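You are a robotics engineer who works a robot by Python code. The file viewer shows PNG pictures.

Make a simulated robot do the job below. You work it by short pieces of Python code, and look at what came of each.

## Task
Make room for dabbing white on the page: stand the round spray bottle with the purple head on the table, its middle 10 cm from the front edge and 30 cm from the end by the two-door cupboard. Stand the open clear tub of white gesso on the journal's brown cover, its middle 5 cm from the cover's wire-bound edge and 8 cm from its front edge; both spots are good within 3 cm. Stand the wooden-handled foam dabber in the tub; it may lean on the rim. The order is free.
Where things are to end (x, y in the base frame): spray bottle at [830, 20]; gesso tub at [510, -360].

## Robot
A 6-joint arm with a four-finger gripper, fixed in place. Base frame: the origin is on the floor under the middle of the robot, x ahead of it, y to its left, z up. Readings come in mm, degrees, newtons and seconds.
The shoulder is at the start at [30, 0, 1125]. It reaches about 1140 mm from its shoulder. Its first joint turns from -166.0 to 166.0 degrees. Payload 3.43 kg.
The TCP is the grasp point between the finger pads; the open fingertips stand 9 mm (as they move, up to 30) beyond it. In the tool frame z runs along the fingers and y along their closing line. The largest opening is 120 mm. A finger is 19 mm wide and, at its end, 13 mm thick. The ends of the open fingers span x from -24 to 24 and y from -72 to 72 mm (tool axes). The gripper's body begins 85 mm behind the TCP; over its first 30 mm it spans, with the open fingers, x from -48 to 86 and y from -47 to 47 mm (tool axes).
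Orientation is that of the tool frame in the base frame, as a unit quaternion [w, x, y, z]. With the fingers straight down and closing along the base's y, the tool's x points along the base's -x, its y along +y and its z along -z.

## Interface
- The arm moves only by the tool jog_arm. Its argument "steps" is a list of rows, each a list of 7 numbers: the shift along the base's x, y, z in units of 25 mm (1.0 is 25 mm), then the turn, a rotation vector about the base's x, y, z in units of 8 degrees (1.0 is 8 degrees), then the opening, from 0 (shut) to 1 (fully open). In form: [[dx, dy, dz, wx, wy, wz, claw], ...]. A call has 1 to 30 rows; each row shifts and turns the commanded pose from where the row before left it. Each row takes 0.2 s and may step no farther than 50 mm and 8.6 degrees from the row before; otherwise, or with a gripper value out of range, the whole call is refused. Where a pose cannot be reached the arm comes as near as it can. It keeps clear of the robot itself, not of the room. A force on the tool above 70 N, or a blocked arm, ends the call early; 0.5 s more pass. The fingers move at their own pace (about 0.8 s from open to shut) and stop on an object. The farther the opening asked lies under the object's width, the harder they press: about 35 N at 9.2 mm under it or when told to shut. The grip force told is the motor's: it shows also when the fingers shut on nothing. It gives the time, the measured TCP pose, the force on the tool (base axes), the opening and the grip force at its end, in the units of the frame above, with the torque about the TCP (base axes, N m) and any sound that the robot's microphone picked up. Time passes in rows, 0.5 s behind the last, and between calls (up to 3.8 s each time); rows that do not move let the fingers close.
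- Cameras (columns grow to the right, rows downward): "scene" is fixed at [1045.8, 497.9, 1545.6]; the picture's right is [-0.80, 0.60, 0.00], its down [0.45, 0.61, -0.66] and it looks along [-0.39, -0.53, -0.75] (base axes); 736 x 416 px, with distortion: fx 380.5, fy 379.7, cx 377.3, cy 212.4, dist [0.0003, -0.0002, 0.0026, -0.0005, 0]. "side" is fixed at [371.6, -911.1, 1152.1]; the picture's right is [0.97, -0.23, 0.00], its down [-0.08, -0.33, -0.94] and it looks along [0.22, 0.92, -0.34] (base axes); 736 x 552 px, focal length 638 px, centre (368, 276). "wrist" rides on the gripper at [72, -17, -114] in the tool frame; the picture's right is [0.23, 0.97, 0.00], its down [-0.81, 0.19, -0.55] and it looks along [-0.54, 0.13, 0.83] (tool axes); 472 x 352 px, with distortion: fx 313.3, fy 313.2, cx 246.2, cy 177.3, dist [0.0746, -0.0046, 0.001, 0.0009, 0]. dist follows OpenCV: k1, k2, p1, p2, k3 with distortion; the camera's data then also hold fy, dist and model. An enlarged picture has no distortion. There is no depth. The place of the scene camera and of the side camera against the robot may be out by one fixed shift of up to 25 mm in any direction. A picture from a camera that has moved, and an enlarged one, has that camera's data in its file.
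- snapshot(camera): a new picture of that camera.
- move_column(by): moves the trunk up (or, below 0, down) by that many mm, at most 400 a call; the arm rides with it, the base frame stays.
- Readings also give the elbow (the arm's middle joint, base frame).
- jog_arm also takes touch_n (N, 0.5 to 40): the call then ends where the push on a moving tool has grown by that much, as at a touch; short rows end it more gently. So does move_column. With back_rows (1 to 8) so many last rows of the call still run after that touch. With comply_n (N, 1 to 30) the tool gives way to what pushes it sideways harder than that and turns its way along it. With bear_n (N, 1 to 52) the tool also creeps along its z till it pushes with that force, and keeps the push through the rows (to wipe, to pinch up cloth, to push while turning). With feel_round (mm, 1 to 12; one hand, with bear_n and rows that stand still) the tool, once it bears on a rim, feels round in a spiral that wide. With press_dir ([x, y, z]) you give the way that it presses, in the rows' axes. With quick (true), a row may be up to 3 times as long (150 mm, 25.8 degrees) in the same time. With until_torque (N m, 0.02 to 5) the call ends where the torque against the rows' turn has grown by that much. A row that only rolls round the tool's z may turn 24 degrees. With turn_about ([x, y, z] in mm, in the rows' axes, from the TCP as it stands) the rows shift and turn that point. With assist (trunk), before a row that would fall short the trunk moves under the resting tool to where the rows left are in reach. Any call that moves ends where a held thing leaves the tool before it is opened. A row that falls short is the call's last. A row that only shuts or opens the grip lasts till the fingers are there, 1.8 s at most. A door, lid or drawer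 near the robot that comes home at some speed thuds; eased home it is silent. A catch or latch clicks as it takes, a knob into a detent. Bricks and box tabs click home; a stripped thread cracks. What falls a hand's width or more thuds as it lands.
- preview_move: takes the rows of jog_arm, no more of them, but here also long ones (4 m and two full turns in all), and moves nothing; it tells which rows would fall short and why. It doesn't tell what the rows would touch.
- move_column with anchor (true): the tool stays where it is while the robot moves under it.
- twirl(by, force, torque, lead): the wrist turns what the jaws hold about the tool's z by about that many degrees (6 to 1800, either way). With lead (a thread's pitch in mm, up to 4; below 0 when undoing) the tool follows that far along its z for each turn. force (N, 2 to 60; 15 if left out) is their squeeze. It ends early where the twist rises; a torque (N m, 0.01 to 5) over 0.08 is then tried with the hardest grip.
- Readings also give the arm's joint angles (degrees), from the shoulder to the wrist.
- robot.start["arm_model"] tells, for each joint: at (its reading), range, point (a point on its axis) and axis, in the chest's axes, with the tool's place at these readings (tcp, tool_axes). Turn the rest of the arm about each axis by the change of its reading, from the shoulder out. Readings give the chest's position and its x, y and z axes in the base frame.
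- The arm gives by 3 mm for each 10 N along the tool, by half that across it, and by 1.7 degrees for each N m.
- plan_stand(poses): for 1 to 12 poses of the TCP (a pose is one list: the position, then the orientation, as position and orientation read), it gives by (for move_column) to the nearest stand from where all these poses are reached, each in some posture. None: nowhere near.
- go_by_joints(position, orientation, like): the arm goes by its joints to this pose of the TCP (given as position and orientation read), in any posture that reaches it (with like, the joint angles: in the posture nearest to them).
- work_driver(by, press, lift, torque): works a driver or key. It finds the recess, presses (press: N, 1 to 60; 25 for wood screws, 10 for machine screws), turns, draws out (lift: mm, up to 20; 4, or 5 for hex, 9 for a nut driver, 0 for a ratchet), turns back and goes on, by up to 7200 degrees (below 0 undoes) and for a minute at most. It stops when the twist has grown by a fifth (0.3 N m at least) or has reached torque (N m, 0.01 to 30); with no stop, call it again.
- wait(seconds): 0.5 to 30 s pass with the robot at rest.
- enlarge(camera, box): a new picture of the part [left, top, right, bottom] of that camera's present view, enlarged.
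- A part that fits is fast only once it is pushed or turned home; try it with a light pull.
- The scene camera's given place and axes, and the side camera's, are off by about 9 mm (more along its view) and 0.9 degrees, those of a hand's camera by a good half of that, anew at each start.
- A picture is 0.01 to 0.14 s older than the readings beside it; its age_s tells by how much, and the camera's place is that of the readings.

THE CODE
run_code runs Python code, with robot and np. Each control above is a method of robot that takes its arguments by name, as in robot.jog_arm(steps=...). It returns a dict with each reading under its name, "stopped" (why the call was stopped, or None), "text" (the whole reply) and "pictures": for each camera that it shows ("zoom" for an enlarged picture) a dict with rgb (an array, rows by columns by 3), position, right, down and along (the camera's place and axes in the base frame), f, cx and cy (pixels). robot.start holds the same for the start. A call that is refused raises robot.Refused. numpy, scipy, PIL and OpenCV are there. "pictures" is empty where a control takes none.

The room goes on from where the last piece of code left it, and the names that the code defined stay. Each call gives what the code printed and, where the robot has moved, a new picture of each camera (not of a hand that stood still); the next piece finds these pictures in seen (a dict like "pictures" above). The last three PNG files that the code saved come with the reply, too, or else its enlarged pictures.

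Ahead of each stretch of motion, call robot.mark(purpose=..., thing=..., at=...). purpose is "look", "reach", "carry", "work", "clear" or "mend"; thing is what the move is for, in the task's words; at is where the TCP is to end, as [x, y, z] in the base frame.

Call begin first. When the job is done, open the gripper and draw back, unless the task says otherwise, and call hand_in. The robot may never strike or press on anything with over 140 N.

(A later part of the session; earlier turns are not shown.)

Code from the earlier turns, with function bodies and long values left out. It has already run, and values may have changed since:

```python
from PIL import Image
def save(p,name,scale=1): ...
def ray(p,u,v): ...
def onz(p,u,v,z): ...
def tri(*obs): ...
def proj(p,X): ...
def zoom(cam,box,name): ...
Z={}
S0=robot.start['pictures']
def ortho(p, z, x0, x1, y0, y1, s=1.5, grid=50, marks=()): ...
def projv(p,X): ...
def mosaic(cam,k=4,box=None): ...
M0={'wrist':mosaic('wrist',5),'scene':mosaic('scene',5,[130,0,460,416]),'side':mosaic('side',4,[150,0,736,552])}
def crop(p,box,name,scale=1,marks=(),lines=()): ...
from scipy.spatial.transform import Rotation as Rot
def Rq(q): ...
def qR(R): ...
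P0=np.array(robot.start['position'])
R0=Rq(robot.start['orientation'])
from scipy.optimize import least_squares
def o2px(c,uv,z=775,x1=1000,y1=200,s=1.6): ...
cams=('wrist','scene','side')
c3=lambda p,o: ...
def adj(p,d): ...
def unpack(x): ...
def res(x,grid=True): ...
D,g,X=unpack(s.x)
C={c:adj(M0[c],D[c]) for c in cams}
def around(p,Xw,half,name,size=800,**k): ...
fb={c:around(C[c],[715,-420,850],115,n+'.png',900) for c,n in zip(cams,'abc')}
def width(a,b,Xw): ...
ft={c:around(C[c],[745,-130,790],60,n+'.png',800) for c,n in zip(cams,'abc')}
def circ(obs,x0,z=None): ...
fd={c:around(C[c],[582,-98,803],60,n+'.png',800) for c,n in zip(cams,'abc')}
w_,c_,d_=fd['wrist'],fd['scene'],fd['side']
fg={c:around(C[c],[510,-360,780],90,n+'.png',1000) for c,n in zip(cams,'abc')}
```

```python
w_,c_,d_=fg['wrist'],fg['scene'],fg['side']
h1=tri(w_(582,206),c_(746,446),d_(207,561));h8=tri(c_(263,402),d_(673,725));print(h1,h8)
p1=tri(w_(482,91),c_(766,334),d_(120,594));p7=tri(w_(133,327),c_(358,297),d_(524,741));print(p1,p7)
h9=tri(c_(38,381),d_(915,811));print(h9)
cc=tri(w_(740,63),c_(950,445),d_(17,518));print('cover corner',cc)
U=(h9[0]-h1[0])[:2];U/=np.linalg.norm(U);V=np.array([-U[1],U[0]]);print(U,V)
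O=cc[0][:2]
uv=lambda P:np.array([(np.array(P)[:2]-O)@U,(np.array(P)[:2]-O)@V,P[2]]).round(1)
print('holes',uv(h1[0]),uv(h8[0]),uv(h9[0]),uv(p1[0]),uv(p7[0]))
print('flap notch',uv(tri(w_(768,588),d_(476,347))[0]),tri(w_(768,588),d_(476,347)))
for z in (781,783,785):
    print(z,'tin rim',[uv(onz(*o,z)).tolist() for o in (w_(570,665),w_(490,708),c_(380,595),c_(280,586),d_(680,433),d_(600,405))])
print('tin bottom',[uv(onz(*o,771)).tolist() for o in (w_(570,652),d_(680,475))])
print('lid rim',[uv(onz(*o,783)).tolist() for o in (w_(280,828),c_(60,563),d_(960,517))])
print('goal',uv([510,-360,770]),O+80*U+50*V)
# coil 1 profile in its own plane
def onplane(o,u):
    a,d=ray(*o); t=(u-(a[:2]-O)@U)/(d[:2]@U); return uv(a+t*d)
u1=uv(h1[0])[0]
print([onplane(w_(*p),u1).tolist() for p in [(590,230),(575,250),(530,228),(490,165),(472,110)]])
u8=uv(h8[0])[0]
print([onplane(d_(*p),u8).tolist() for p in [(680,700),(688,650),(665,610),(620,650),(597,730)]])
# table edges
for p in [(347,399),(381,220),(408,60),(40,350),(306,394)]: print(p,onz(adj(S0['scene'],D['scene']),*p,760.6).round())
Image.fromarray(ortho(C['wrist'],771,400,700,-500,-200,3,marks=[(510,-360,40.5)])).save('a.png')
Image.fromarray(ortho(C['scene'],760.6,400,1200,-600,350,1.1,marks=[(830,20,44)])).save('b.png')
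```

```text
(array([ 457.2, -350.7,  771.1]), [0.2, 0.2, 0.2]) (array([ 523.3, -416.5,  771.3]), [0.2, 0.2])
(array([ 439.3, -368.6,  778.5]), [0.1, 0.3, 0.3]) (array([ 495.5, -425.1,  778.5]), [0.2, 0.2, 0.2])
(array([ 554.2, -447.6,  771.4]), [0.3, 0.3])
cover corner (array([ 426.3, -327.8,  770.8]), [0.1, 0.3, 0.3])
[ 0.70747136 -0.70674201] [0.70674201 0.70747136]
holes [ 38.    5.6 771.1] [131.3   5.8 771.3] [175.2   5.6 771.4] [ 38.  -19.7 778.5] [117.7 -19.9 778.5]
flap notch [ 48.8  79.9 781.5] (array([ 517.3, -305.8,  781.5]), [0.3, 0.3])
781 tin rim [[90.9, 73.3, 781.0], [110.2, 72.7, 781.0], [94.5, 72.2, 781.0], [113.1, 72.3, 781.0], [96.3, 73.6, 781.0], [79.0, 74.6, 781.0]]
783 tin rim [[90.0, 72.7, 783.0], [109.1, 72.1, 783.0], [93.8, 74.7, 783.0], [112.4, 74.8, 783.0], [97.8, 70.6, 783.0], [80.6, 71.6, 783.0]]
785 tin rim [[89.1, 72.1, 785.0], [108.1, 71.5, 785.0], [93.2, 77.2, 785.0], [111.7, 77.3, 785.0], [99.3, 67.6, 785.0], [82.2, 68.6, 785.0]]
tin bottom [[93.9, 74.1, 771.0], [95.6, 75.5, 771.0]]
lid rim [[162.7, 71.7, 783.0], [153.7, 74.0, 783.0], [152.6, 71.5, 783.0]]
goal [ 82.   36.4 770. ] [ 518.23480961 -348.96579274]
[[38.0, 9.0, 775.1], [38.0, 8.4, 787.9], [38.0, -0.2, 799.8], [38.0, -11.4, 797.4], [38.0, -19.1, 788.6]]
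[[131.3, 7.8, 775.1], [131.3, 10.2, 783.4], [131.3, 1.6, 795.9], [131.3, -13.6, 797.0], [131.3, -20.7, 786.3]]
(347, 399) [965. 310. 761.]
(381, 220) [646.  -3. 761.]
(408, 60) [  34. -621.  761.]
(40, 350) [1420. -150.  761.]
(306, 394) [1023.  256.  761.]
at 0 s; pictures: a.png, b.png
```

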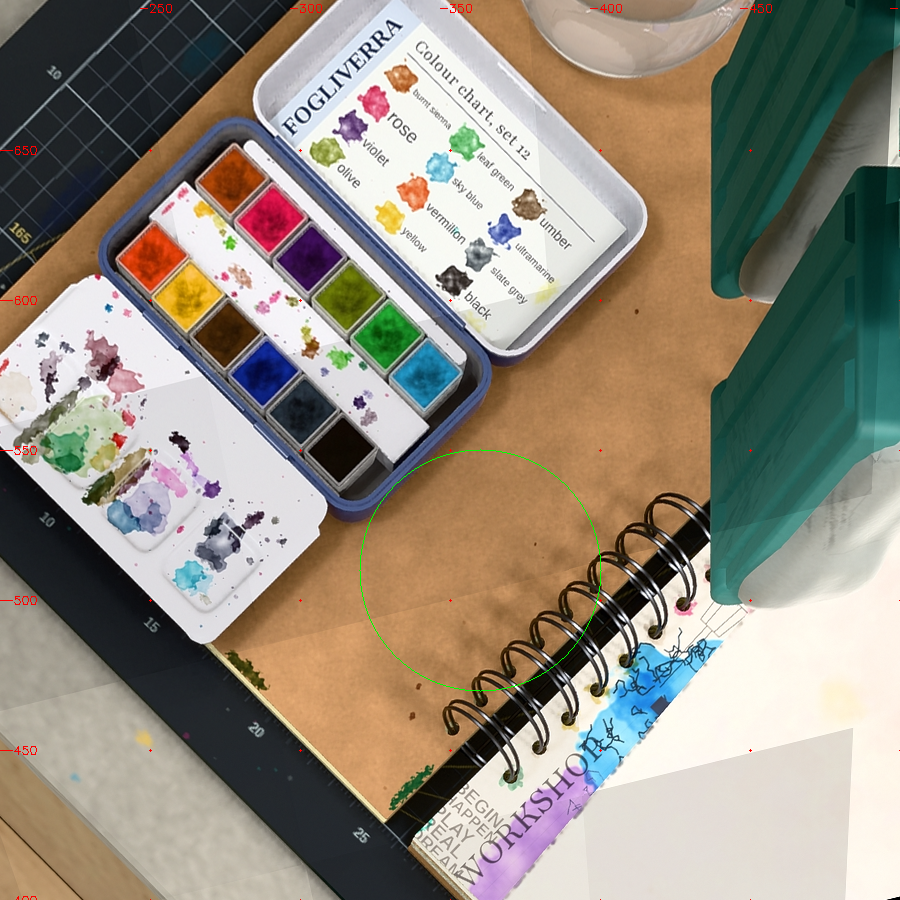

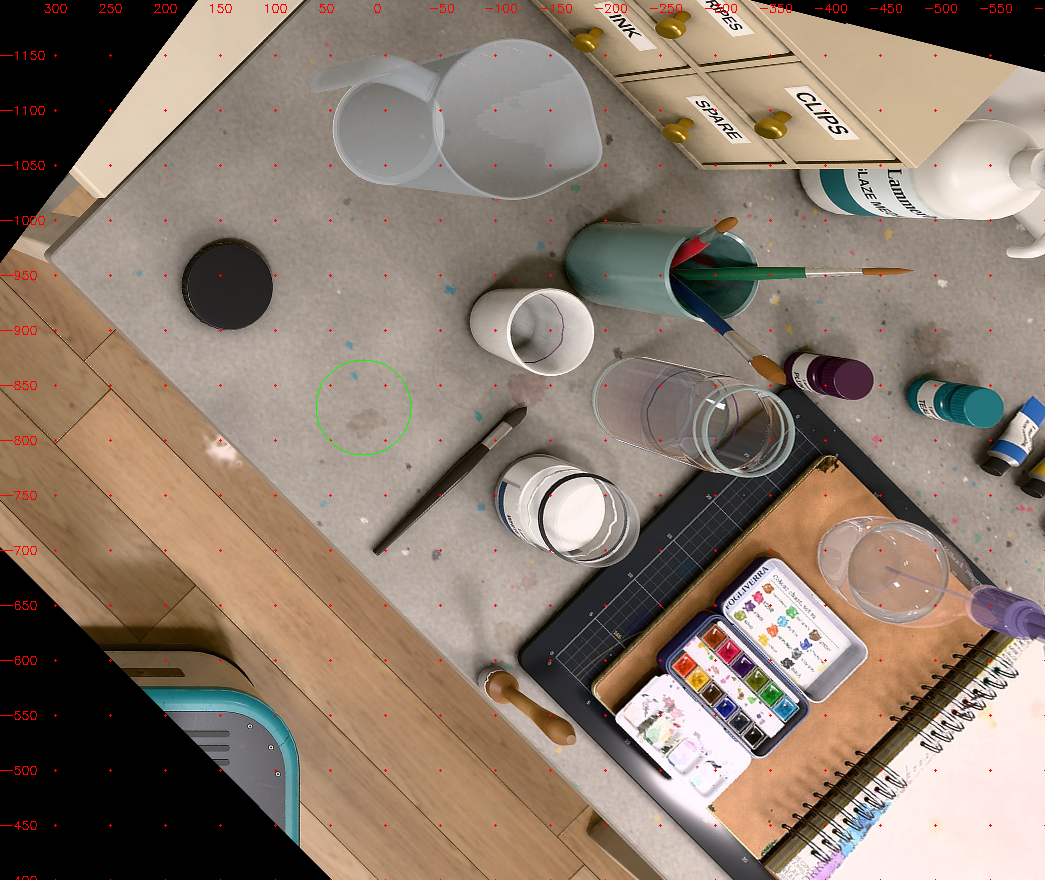

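```python
from scipy.interpolate import CubicSpline
from scipy.ndimage import gaussian_filter1d
RD=np.diag([-1.,1,-1])
Rpsi=lambda a:Rot.from_euler('z',a,degrees=True).as_matrix()@RD
W=lambda u,v,z:np.array([*(O+u*U+v*V),z])
st={'r':robot.start,'claw':1.0}
def plan(wps,psi=None,claw=None,vmax=42,rnd=25,rot=(0,1),cl=(0,1),nmin=3,start=None):
    r=start or st['r']; p0=np.array(r['position']); Ra=Rq(r['orientation'])
    P=np.array([p0]+[np.array(w,float) for w in wps]); L=np.r_[0,np.cumsum(np.linalg.norm(np.diff(P,axis=0),axis=1))]
    ss=np.linspace(0,L[-1],801); Q=np.stack([np.interp(ss,L,P[:,i]) for i in range(3)],1)
    if len(wps)>1 and rnd:
        E=np.vstack([2*Q[0]-Q[:0:-1],Q,2*Q[-1]-Q[-2::-1]]); Q=gaussian_filter1d(E,rnd/(ss[1]),axis=0)[800:1601]
    S=np.r_[0,np.cumsum(np.linalg.norm(np.diff(Q,axis=0),axis=1))]
    rv=np.degrees(Rot.from_matrix(Rpsi(psi)@Ra.T).as_rotvec()) if psi is not None else np.zeros(3)
    tt=np.linspace(0,1,1001); vv=np.sin(np.pi/2*np.clip(np.minimum(tt,1-tt)/.3,0,1)); pr=np.r_[0,np.cumsum(vv[1:]+vv[:-1])]; pr/=pr[-1]
    for n in range(nmin,31):
        f=np.interp(np.linspace(0,1,n+1),tt,pr)
        pos=np.stack([np.interp(f*S[-1],S,Q[:,i]) for i in range(3)],1)
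        a=np.clip((f-rot[0])/(rot[1]-rot[0]),0,1)
        if np.diff(f).max()*S[-1]<=vmax and np.diff(a).max()*np.linalg.norm(rv)<=8.2: break
    c0=st['claw']; c1=c0 if claw is None else claw
    c=c0+(c1-c0)*np.clip((f-cl[0])/(cl[1]-cl[0]),0,1)
    rows=np.c_[np.diff(pos,axis=0)/25,np.diff(a)[:,None]*rv/8,c[1:]]
    return rows.round(4).tolist(),pos
def run(rows,**k):
    r=robot.jog_arm(steps=rows,**k); st['r']=r; st['claw']=rows[-1][6]
    print({a:r.get(a) for a in ('stopped','clock','position','orientation','ft_force','torque','grip_width','finger_force')})
    print([l for l in r['text'].split('\n') if not l.startswith(('clock','position','orientation','ft_force','torque','grip_w','finger_f','elbow','chest','trunk'))])
    return r
print('jar rim',tri((S0['scene'],271,178),(S0['wrist'],218,321)))
print(robot.plan_stand(poses=[[*W(97,42,805),*qR(Rpsi(-45))],[702,-407,893,*qR(Rpsi(-80))],[830,20,883,*qR(Rpsi(-80))],[830,20,1020,*qR(Rpsi(-80))],[702,-407,1030,*qR(Rpsi(-80))],[749,-135,805,*qR(Rpsi(-90))],[521,-348,815,*qR(Rpsi(-135))],[582,-97,855,*qR(Rpsi(-110))]])['text'])
rows,pos=plan([W(97,42,940),W(97,42,850)],psi=-45,claw=0,rot=(0,.8),cl=(0,.7))
print(len(rows),pos.round()); print(robot.preview_move(steps=rows)['text'])
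```

```text
jar rim (array([ 842. , -222.3,  869.3]), [6.1, 6.1])
by: 0.0
10 [[ 391. -273. 1081.]
 [ 397. -277. 1075.]
 [ 414. -289. 1057.]
 [ 437. -305. 1033.]
 [ 460. -321. 1008.]
 [ 484. -338.  983.]
 [ 507. -354.  957.]
 [ 522. -365.  923.]
 [ 525. -367.  887.]
 [ 525. -367.  860.]
 [ 525. -367.  850.]]
every row is in reach
at 0 s; pictures: scene, wrist, side
```

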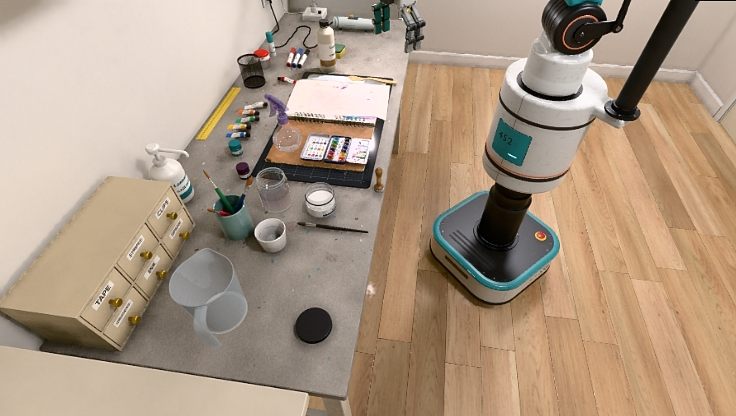

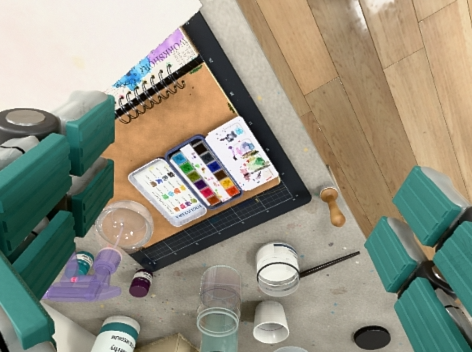

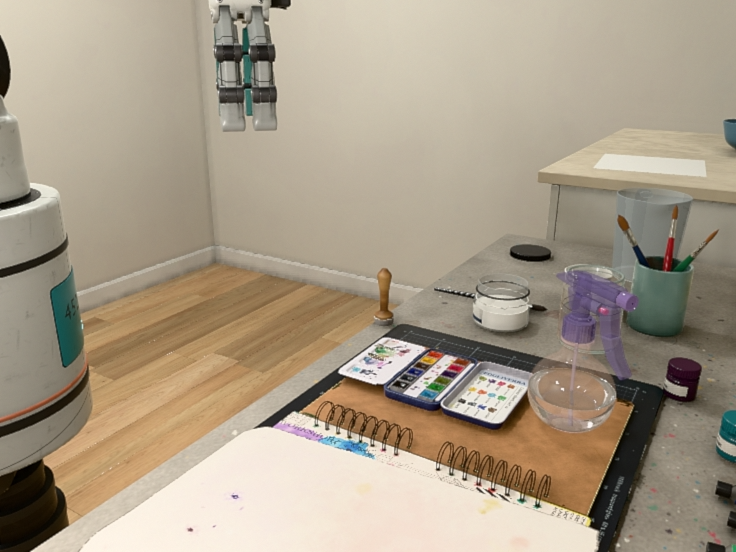

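```python
robot.mark(purpose='reach',thing='paint tin that crowds the gesso tub spot on the journal cover',at=W(97,44,805).round(1).tolist())
r1=run(rows)
Z['sd1']=zoom('side',[300,290,480,425],'a.png')
Z['sc1']=zoom('scene',[295,85,405,147],'b.png')
Z['w1']=mosaic('wrist',3); save(Z['w1'],'c.png')
```

```text
{'stopped': None, 'clock': 3.1, 'position': [525.0, -367.5, 850.1], 'orientation': [-0.001, 0.381, 0.925, -0.001], 'ft_force': [-0.8, -1.0, -0.6], 'torque': [0.01, 0.0, 0.03], 'grip_width': 0.0, 'finger_force': 28.9}
['joint angles: [36.6, 45.8, 0.0, 146.2, -0.1, 89.8, 8.2]', "joints allow a turn about the tool's z of: [160.0, -180.0]"]
at 3 s; pictures: scene, wrist, side, a.png, b.png, c.png
```

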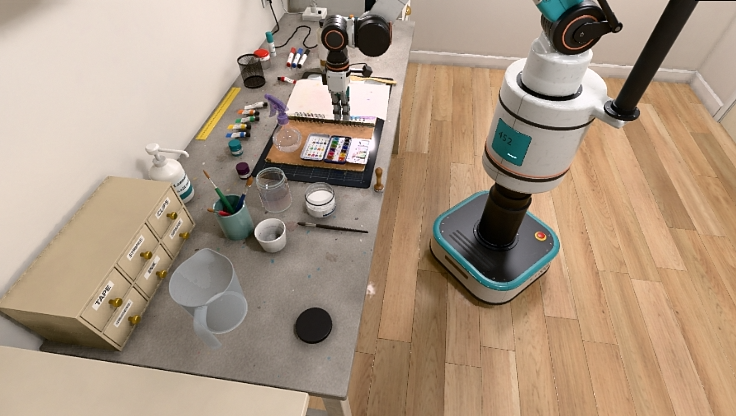

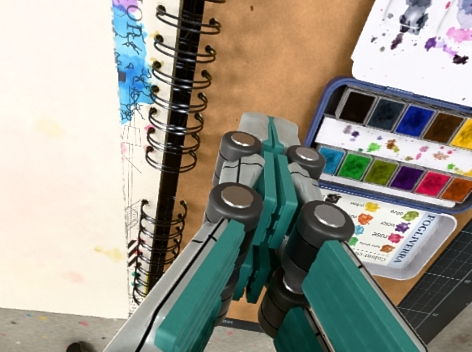

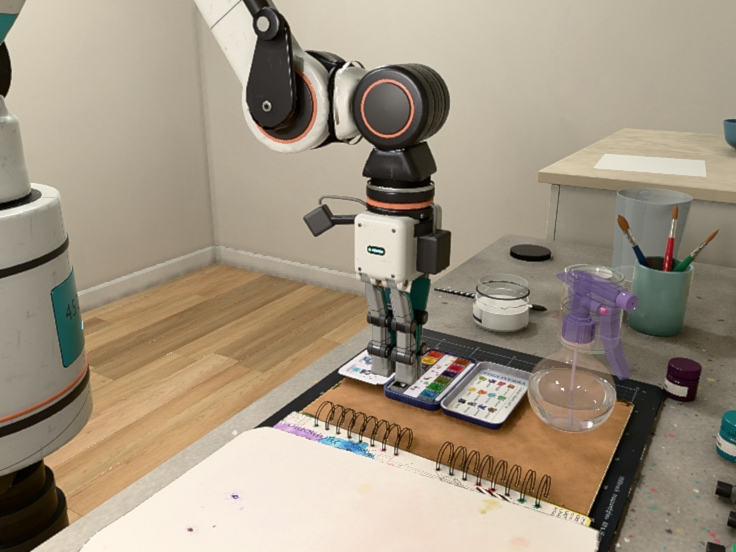

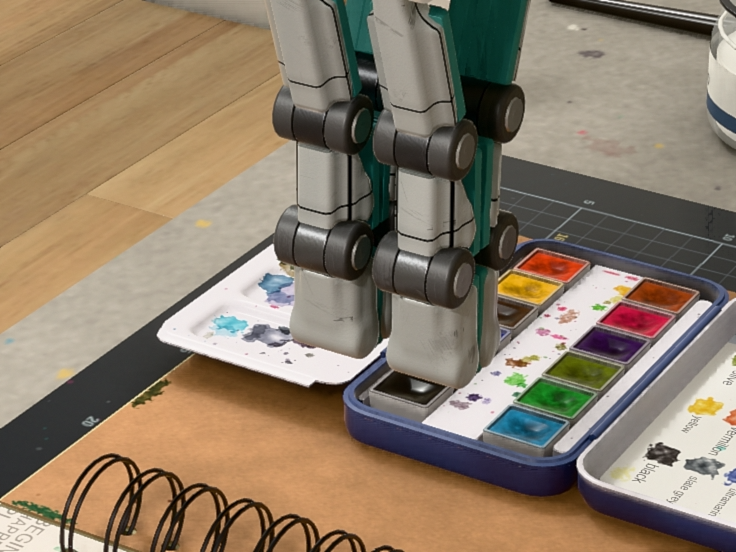

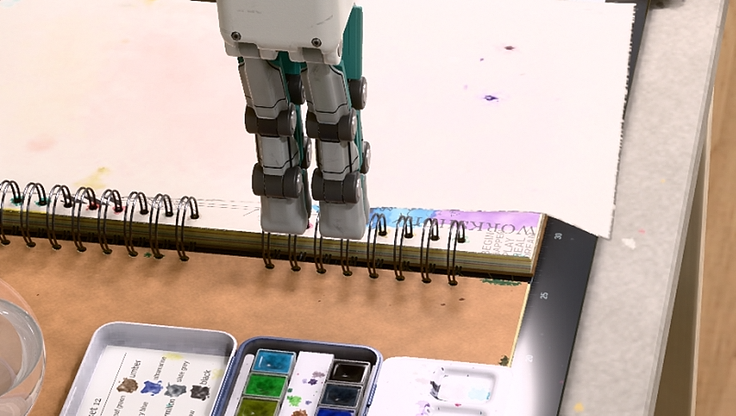

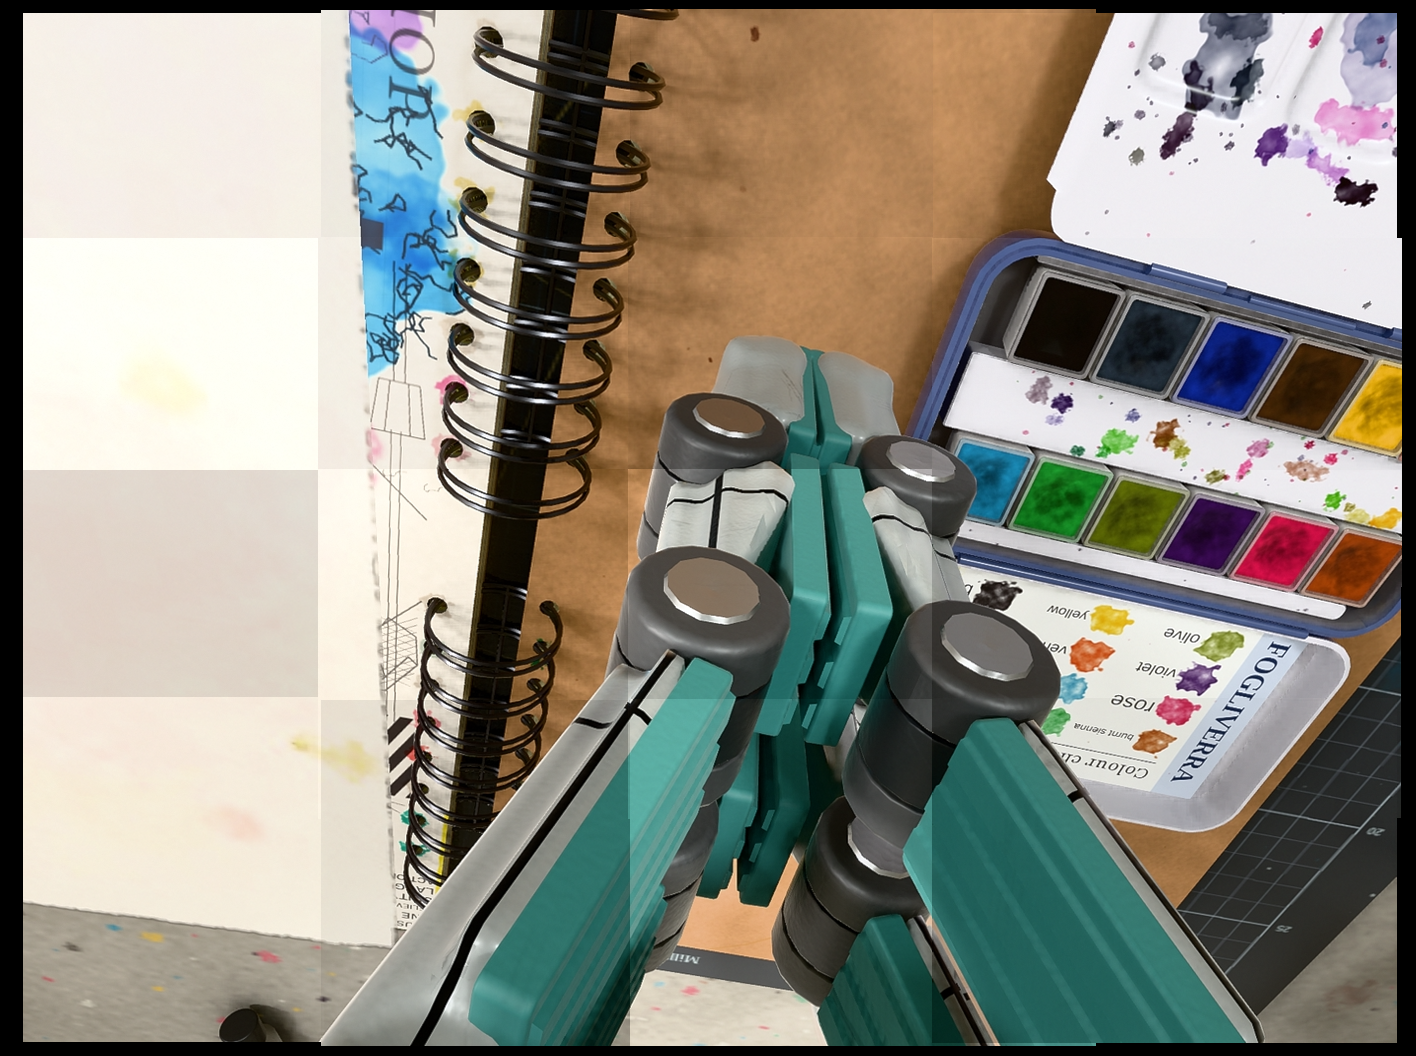

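```python
def adjw(p,R,d):
    Tm=R@R0.T; return adj(p,np.r_[Tm@d[:3],Tm@d[3:]])
R1=Rq(r1['orientation']);P1=np.array(r1['position'])
cw=adjw(Z['w1'],R1,D['wrist'])
for k,Xw,px in [('p7',p7[0],(455,392)),('h9',h9[0],(549,607)),('notch',[517.3,-305.8,781.5],(1048,181)),('rose',X['rose'],(1179,709)),('black',X['black'],(995,594)),('pink',X['pink'],None)]:
    print(k,projv(cw,Xw).round(),px, None if px is None else (onz(cw,*px,Xw[2])-Xw).round(1))
print('w0 in tool',R0.T@(M0['wrist']['position']-P0),R0.T@M0['wrist']['along'],'w1 in tool',R1.T@(Z['w1']['position']-P1),R1.T@Z['w1']['along'])
sd1=adj(Z['sd1'],D['side']);sc1=adj(Z['sc1'],D['scene'])
def tool_on(p,u,v,axis,val,R,P):
    o,d=ray(p,u,v); o=R.T@(o-P); d=R.T@d; return (o+d*(val-o[axis])/d[axis]).round(1)
print('wrist tip',tool_on(cw,810,349,0,23.8,R1,P1),'knuckles',tool_on(cw,728,413,0,27,R1,P1),tool_on(cw,921,459,0,27,R1,P1))
print('side knuckles',tool_on(sd1,464,280,0,-27,R1,P1),tool_on(sd1,507,243,0,-27,R1,P1),tool_on(sd1,420,380,1,-9,R1,P1),tool_on(sd1,325,352,1,-9,R1,P1))
print('scene tips',tool_on(sc1,283,233,1,10,R1,P1),tool_on(sc1,342,238,1,10,R1,P1),tool_on(sc1,276,183,1,14,R1,P1),tool_on(sc1,335,188,1,14,R1,P1))
```

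```text
p7 [[452. 393.]] (455, 392) [0.1 0.8 0. ]
h9 [[546. 609.]] (549, 607) [-0.2  1.2  0. ]
notch [[1042.  181.]] (1048, 181) [0.5 0.9 0. ]
rose [[1174.  711.]] (1179, 709) [-0.1  1.4  0. ]
black [[991. 599.]] (995, 594) [-0.8  1.4  0. ]
pink [[ 954. 1034.]] None None
w0 in tool [  73.42785337  -17.6        -113.85337215] [-0.53896632  0.1276      0.83262373] w1 in tool [  74.6516465   -17.32913664 -115.07407483] [-0.53838315  0.12718234  0.83308609]
wrist tip [23.8  0.7 28.6] knuckles [ 27. -12.  -6.] [27.  11.7 -6.8]
side knuckles [-27.  -19.4 -10.4] [-27.    3.2 -10.5] [-10.5  -9.   26.3] [16.7 -9.  26.3]
scene tips [-12.5  10.   24.1] [15.8 10.  24.1] [-12.5  14.   -6.4] [15.2 14.  -6.4]
at 3 s; pictures: none, as the robot has not moved
```

```python
rows,pos=plan([W(97,47,815),W(97,52,802)],psi=-45,vmax=14,rnd=5)
r=run(rows)
if not r['stopped'] and np.linalg.norm(r['ft_force'])<4:
    robot.mark(purpose='work',thing='paint tin, slid aside to make room for the gesso tub',at=W(97,88.5,802).round(1).tolist())
    rows,pos=plan([W(97,88.5,802)],vmax=5)
    r=run(rows,touch_n=10)
Z['sd2']=zoom('side',[300,290,580,500],'a.png')
Z['sc2']=zoom('scene',[255,100,395,190],'b.png')
```

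```text
{'stopped': None, 'clock': 4.4, 'position': [530.5, -357.2, 802.4], 'orientation': [-0.001, 0.384, 0.923, -0.001], 'ft_force': [-0.1, 0.5, -0.4], 'torque': [0.01, 0.03, -0.02], 'grip_width': 0.0, 'finger_force': 29.2}
['joint angles: [35.6, 51.5, 0.0, 150.9, -0.1, 89.9, 9.7]', "joints allow a turn about the tool's z of: [160.0, -180.0]"]
{'stopped': None, 'clock': 6.7, 'position': [558.0, -335.5, 802.0], 'orientation': [-0.001, 0.384, 0.923, -0.001], 'ft_force': [-0.4, 0.1, 0.7], 'torque': [-0.03, 0.01, -0.03], 'grip_width': 0.0, 'finger_force': 29.1}
['joint angles: [32.4, 52.2, 0.0, 149.8, -0.1, 89.9, 12.9]', "joints allow a turn about the tool's z of: [160.0, -180.0]"]
at 7 s; pictures: scene, wrist, side, a.png, b.png
```

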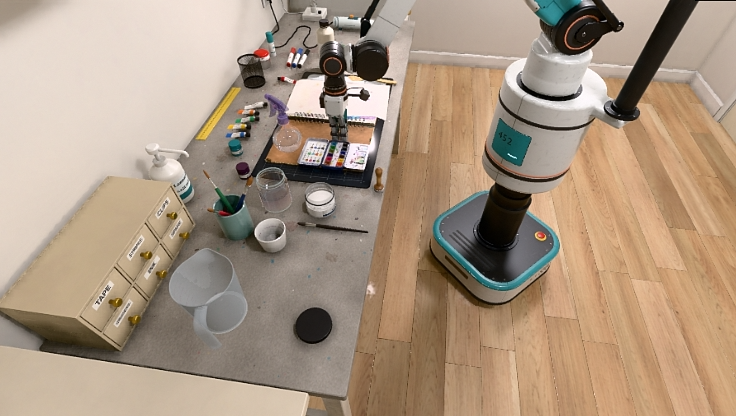

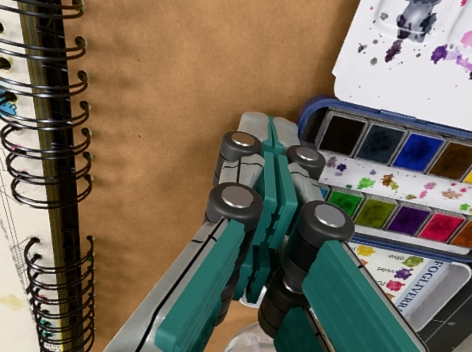

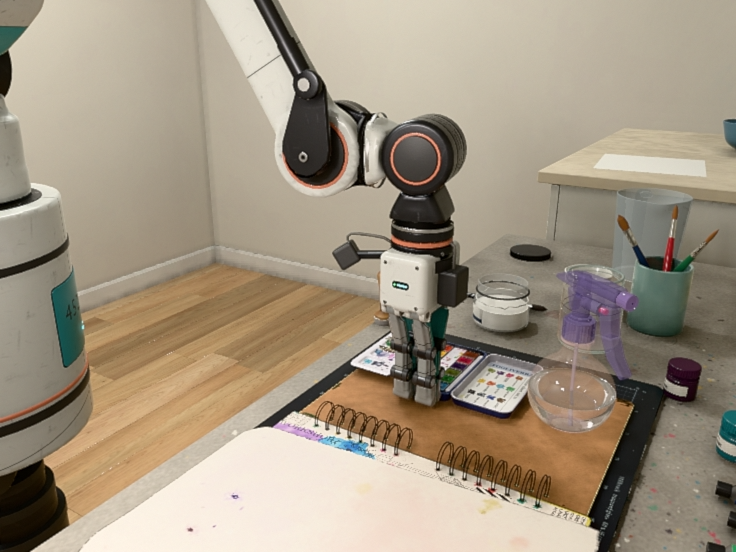

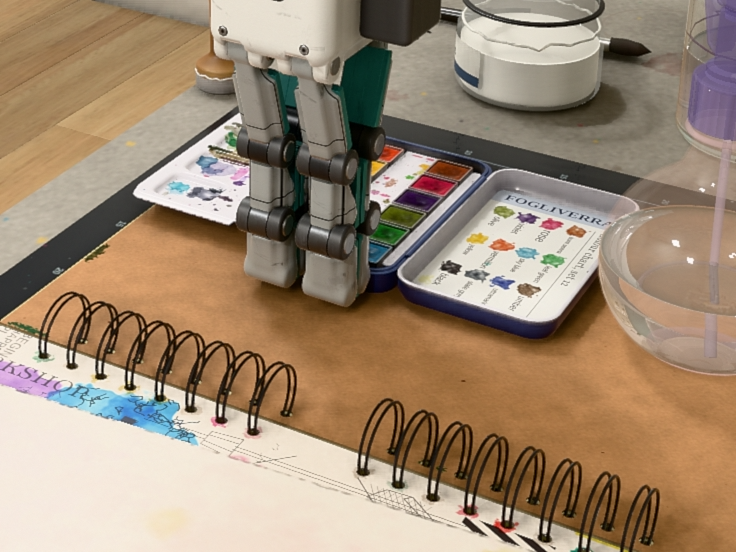

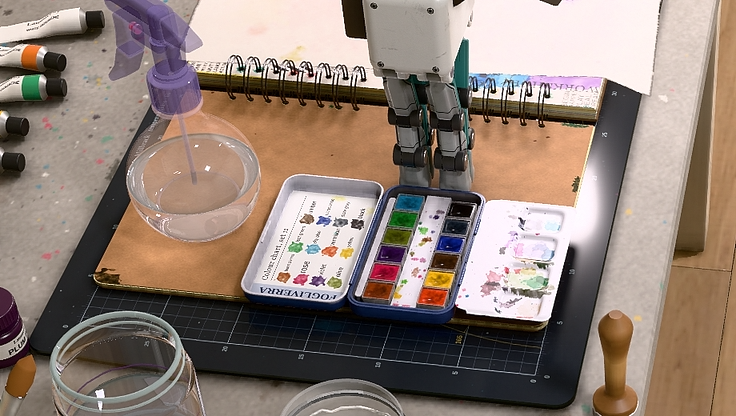

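```python
def cur(cam):
    p=seen[cam]
    return adjw(p,Rq(st['r']['orientation']),D['wrist']) if cam=='wrist' else adj(p,D[cam])
cw=cur('wrist')
print('tcp',uv(st['r']['position']),'notch',uv(onz(cw,333,70,781.5)),'rim',uv(onz(cw,298,125,782)),'hole9',uv(onz(cw,89,237,771.3)))
sd2=adj(Z['sd2'],D['side']);print('black',uv(onz(sd2,451,267,774.3)),uv(X['black']),'rose',uv(onz(sd2,550,224,773.8)),uv(X['rose']))
B=np.array([701.8,-407.0])
p=np.array(st['r']['position'])
rows,pos=plan([W(98,80,840),[565,-350,950],[625,-385,1000],[*B,1000],[*B,965]],psi=-79.7,claw=.6,rot=(.2,.75),cl=(.25,.7),rnd=18)
print(len(rows));print(np.c_[pos[1:].round(),np.array(rows)[:,5:].round(2)])
```

```text
tcp [ 98.6  87.6 802. ] notch [ 49.3 104.9 781.5] rim [ 74.  99. 782.] hole9 [175.5   4.7 771.3]
black [143.6 134.1 774.3] [142.7 109.8 774.3] rose [166.7 194.4 773.8] [165.7 170.4 773.8]
11
[[ 5.57e+02 -3.37e+02  8.11e+02 -0.00e+00  0.00e+00]
 [ 5.54e+02 -3.40e+02  8.36e+02 -0.00e+00  0.00e+00]
 [ 5.56e+02 -3.43e+02  8.71e+02 -7.00e-02  0.00e+00]
 [ 5.60e+02 -3.47e+02  9.09e+02 -9.10e-01  1.00e-01]
 [ 5.69e+02 -3.52e+02  9.47e+02 -9.10e-01  2.60e-01]
 [ 5.93e+02 -3.66e+02  9.73e+02 -9.10e-01  4.10e-01]
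 [ 6.22e+02 -3.82e+02  9.94e+02 -9.10e-01  5.70e-01]
 [ 6.57e+02 -3.94e+02  1.00e+03 -5.90e-01  6.00e-01]
 [ 6.91e+02 -4.04e+02  9.96e+02 -0.00e+00  6.00e-01]
 [ 7.01e+02 -4.07e+02  9.74e+02 -0.00e+00  6.00e-01]
 [ 7.02e+02 -4.07e+02  9.65e+02 -0.00e+00  6.00e-01]]
at 7 s; pictures: none, as the robot has not moved
```

```python
robot.mark(purpose='work',thing='paint tin, slid aside to make room for the gesso tub',at=W(98.6,94.6,802).round(1).tolist())
rows,pos=plan([W(98.6,94.6,802)],vmax=5)
r=run(rows,touch_n=10)
print(uv(r['position']))
if not r['stopped']:
    robot.mark(purpose='reach',thing='round spray bottle with the purple head',at=[701.8,-407,894])
    rows,pos=plan([W(99,88,840),[570,-345,950],[625,-382,998],[*B,998],[*B,925]],psi=-79.7,claw=.6,rot=(.18,.68),cl=(.22,.62),rnd=18)
    r=run(rows)
    Z['sd3']=zoom('side',[480,220,700,385],'a.png')
    Z['w3']=zoom('wrist',[130,70,400,300],'b.png')
```

```text
{'stopped': None, 'clock': 7.7, 'position': [563.6, -328.9, 802.2], 'orientation': [-0.001, 0.384, 0.923, -0.001], 'ft_force': [0.0, -0.1, -0.5], 'torque': [-0.04, -0.02, -0.01], 'grip_width': 0.0, 'finger_force': 29.1}
['joint angles: [31.7, 52.3, 0.0, 149.6, -0.1, 89.9, 13.5]', "joints allow a turn about the tool's z of: [150.0, -180.0]"]
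[ 97.9  96.3 802.2]
{'stopped': None, 'clock': 10.4, 'position': [701.3, -408.4, 925.1], 'orientation': [0.003, 0.64, 0.768, -0.002], 'ft_force': [-0.2, -1.1, -0.7], 'torque': [0.0, 0.03, 0.02], 'grip_width': 72.5, 'finger_force': 0.1}
['joint angles: [31.4, 55.9, 0.0, 119.2, -0.1, 89.5, 48.2]', "joints allow a turn about the tool's z of: [120.0, -220.0]"]
at 10 s; pictures: scene, wrist, side, a.png, b.png
```

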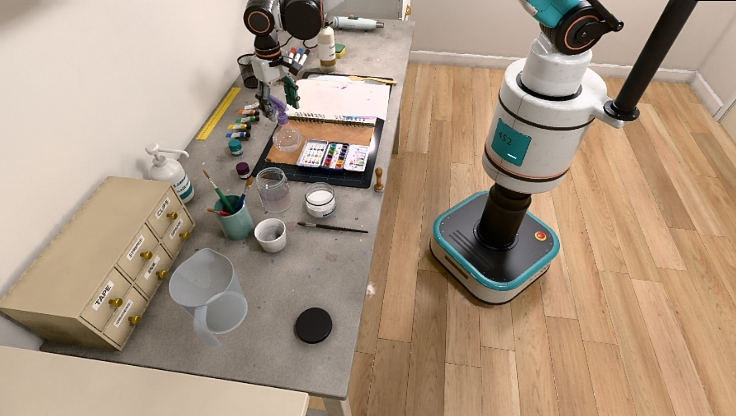

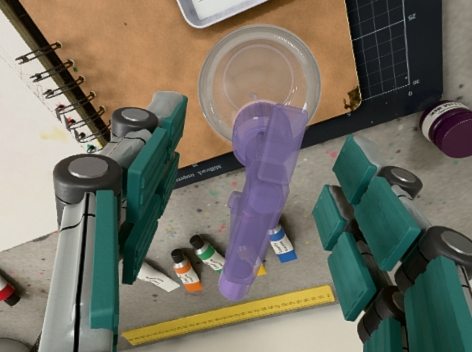

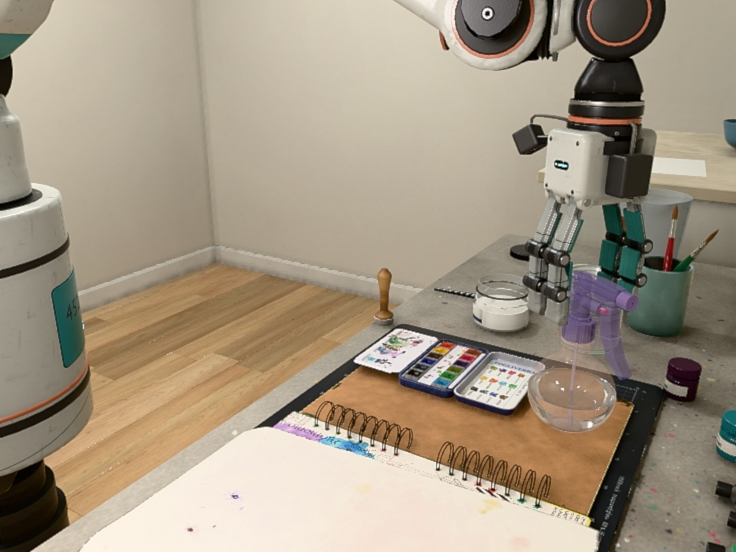

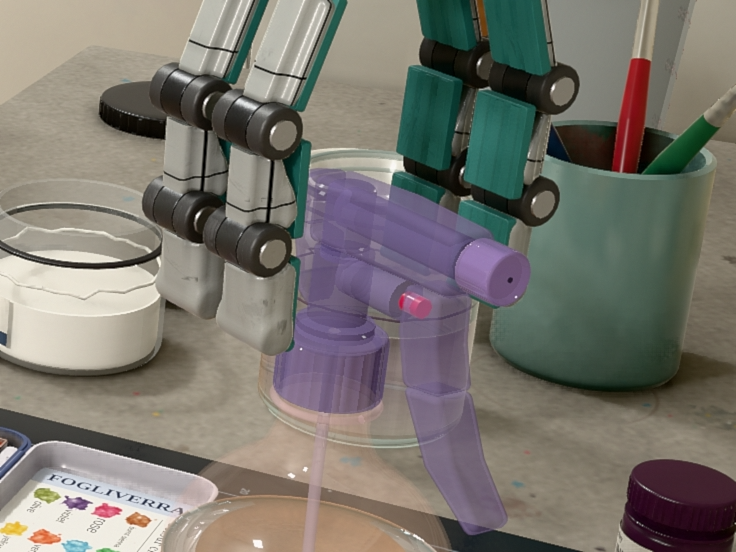

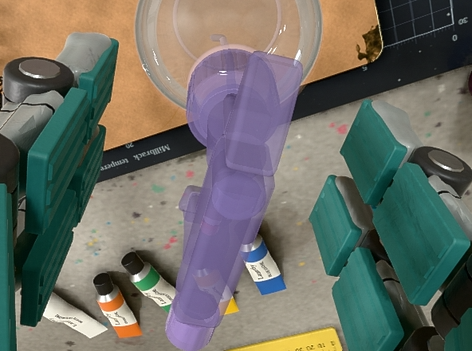

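```python
cw=adjw(Z['w3'],Rq(st['r']['orientation']),D['wrist'])
print('stem',onz(cw,238,195,932.3).round(1),'body',onz(cur('wrist'),260,86,808).round(1))
rows,pos=plan([[*B,894]],psi=-79.7,claw=.42,vmax=12)
rows+=[[0]*6+[.32],[0]*6+[.18],[0]*6+[.18]]
r=run(rows)
Z['sd3']=zoom('side',[460,250,720,445],'a.png')
```

```text
stem [ 702.1 -406.7  932.3] body [ 700.8 -402.   808. ]
{'stopped': None, 'clock': 12.6, 'position': [701.7, -406.7, 893.3], 'orientation': [-0.002, 0.642, 0.767, 0.002], 'ft_force': [0.8, 0.0, 0.1], 'torque': [0.0, -0.03, 0.02], 'grip_width': 30.2, 'finger_force': 27.8}
['mean force: [0.33, 0.02, -0.12]', 'joint angles: [31.4, 58.5, 0.0, 121.8, 0.3, 89.8, 48.6]', "joints allow a turn about the tool's z of: [120.0, -220.0]"]
at 13 s; pictures: scene, wrist, side, a.png
```

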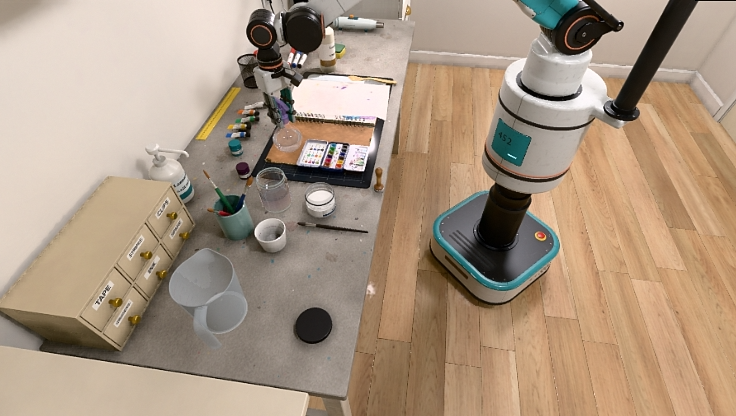

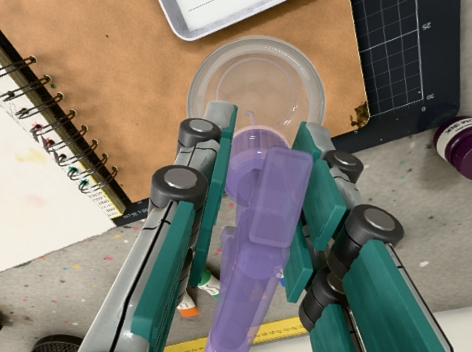

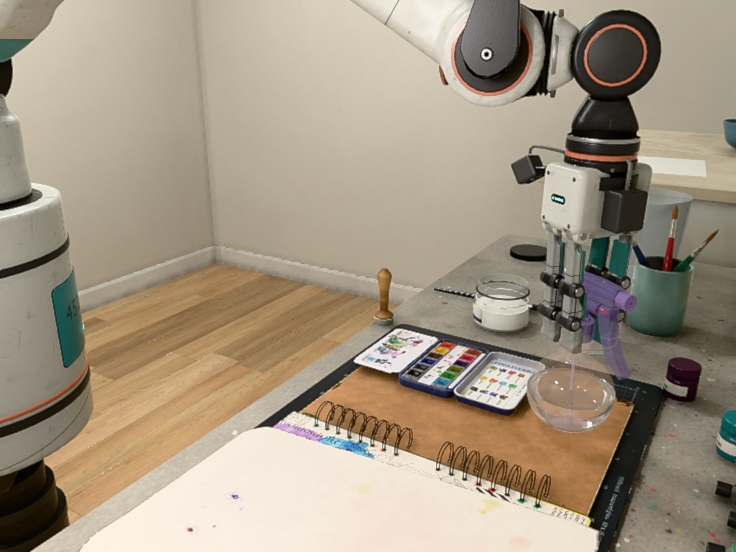

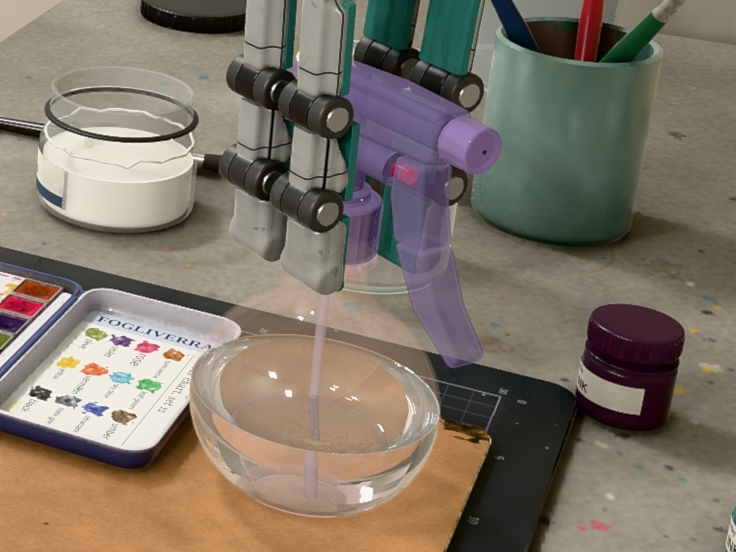

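```python
GB=np.array([828,22.])
robot.mark(purpose='carry',thing='round spray bottle with the purple head',at=[828,22,883])
rows,pos=plan([[*B,975],[725,-280,1012],[775,-90,1005],[*GB,965],[*GB,891]],psi=-79.7,vmax=38,rnd=22)
print(len(rows))
r=run(rows+[[0]*6+[.18]]*2)
Z['sd3']=zoom('side',[430,160,690,355],'a.png')
Z['sc3']=zoom('scene',[210,170,430,310],'b.png')
```

```text
21
{'stopped': None, 'clock': 18.1, 'position': [828.1, 22.1, 891.0], 'orientation': [0.004, 0.64, 0.769, 0.001], 'ft_force': [0.4, -0.6, -2.2], 'torque': [0.0, 0.02, -0.02], 'grip_width': 30.2, 'finger_force': 27.3}
['mean force: [0.03, -0.12, -2.15]', 'joint angles: [-1.6, 60.0, 0.0, 120.5, -0.2, 89.4, 81.1]', "joints allow a turn about the tool's z of: [90.0, -250.0]"]
at 18 s; pictures: scene, wrist, side, a.png, b.png
```

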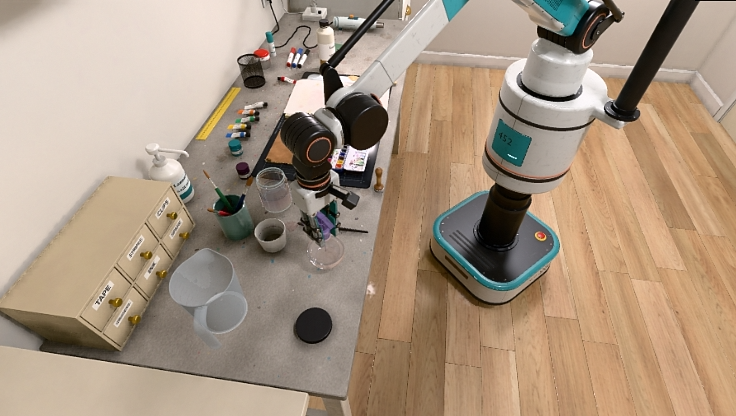

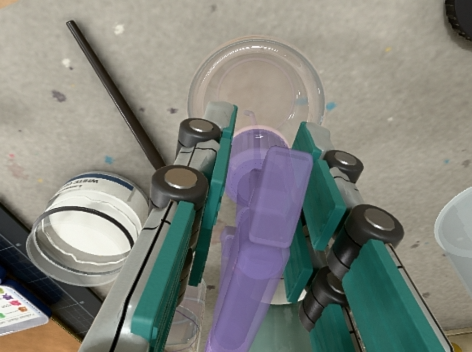

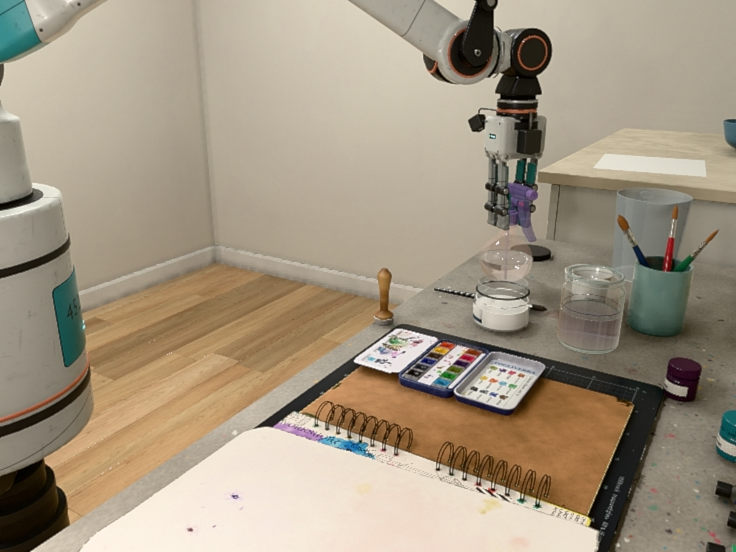

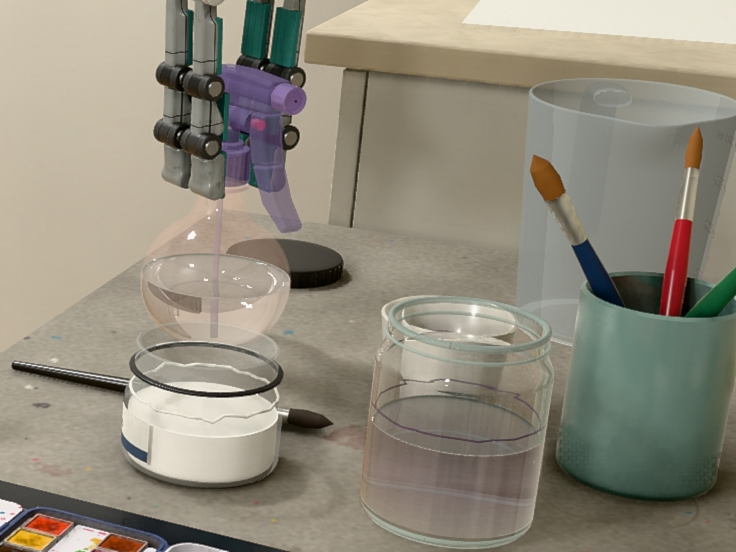

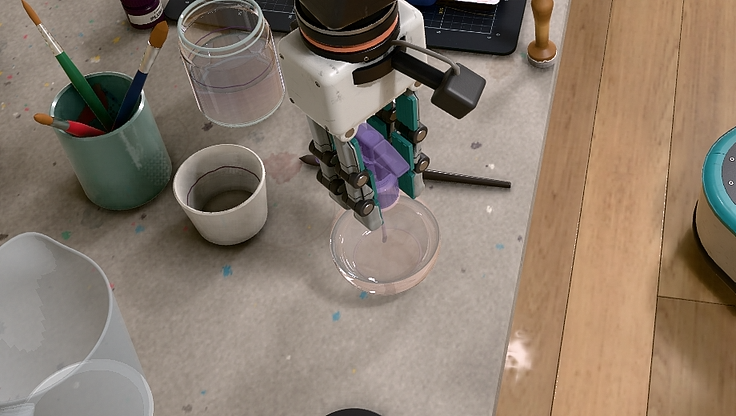

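```python
r=run([[0,0,-2/25,0,0,0,.18]]*2+[[0,0,-1.2/25,0,0,0,.18]]*7,touch_n=3)
# measure the jar and the tub from here
Z['w4']=zoom('wrist',[0,150,200,300],'a.png'); save(Z['w4'],'a.png',2)
sd3=adj(Z['sd3'],D['side']);sc3=adj(Z['sc3'],D['scene'])
print('jar',circ([(sd3,387,315),(sd3,551,330),(sd3,465,297),(sd3,475,350),(sc3,178,25),(sc3,267,20),(sc3,220,58)],[835,-225,865,40]))
print('blue brush',tri((sd3,537,157),(sc3,163,22)))
```

```text
{'stopped': "stopped in row 8: the force on the tool changed by as much as was asked; the commanded pose now lies on the row's line, as far along as the tool got", 'clock': 20.2, 'position': [828.5, 21.0, 883.0], 'orientation': [0.004, 0.64, 0.769, 0.001], 'ft_force': [-0.4, -0.5, -1.3], 'torque': [0.0, -0.03, 0.02], 'grip_width': 30.2, 'finger_force': 27.1}
['joint angles: [-1.6, 60.7, 0.0, 121.1, -0.2, 89.4, 81.1]', "joints allow a turn about the tool's z of: [90.0, -250.0]", "stopped in row 8: the force on the tool changed by as much as was asked; the commanded pose now lies on the row's line, as far along as the tool got"]
jar (array([ 839.7, -218.6,  858.7,   37.9]), np.float64(2.3))
blue brush (array([ 893.2, -179.9,  925.8]), [0.1, 0.1])
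at 20 s; pictures: scene, wrist, side, a.png
```

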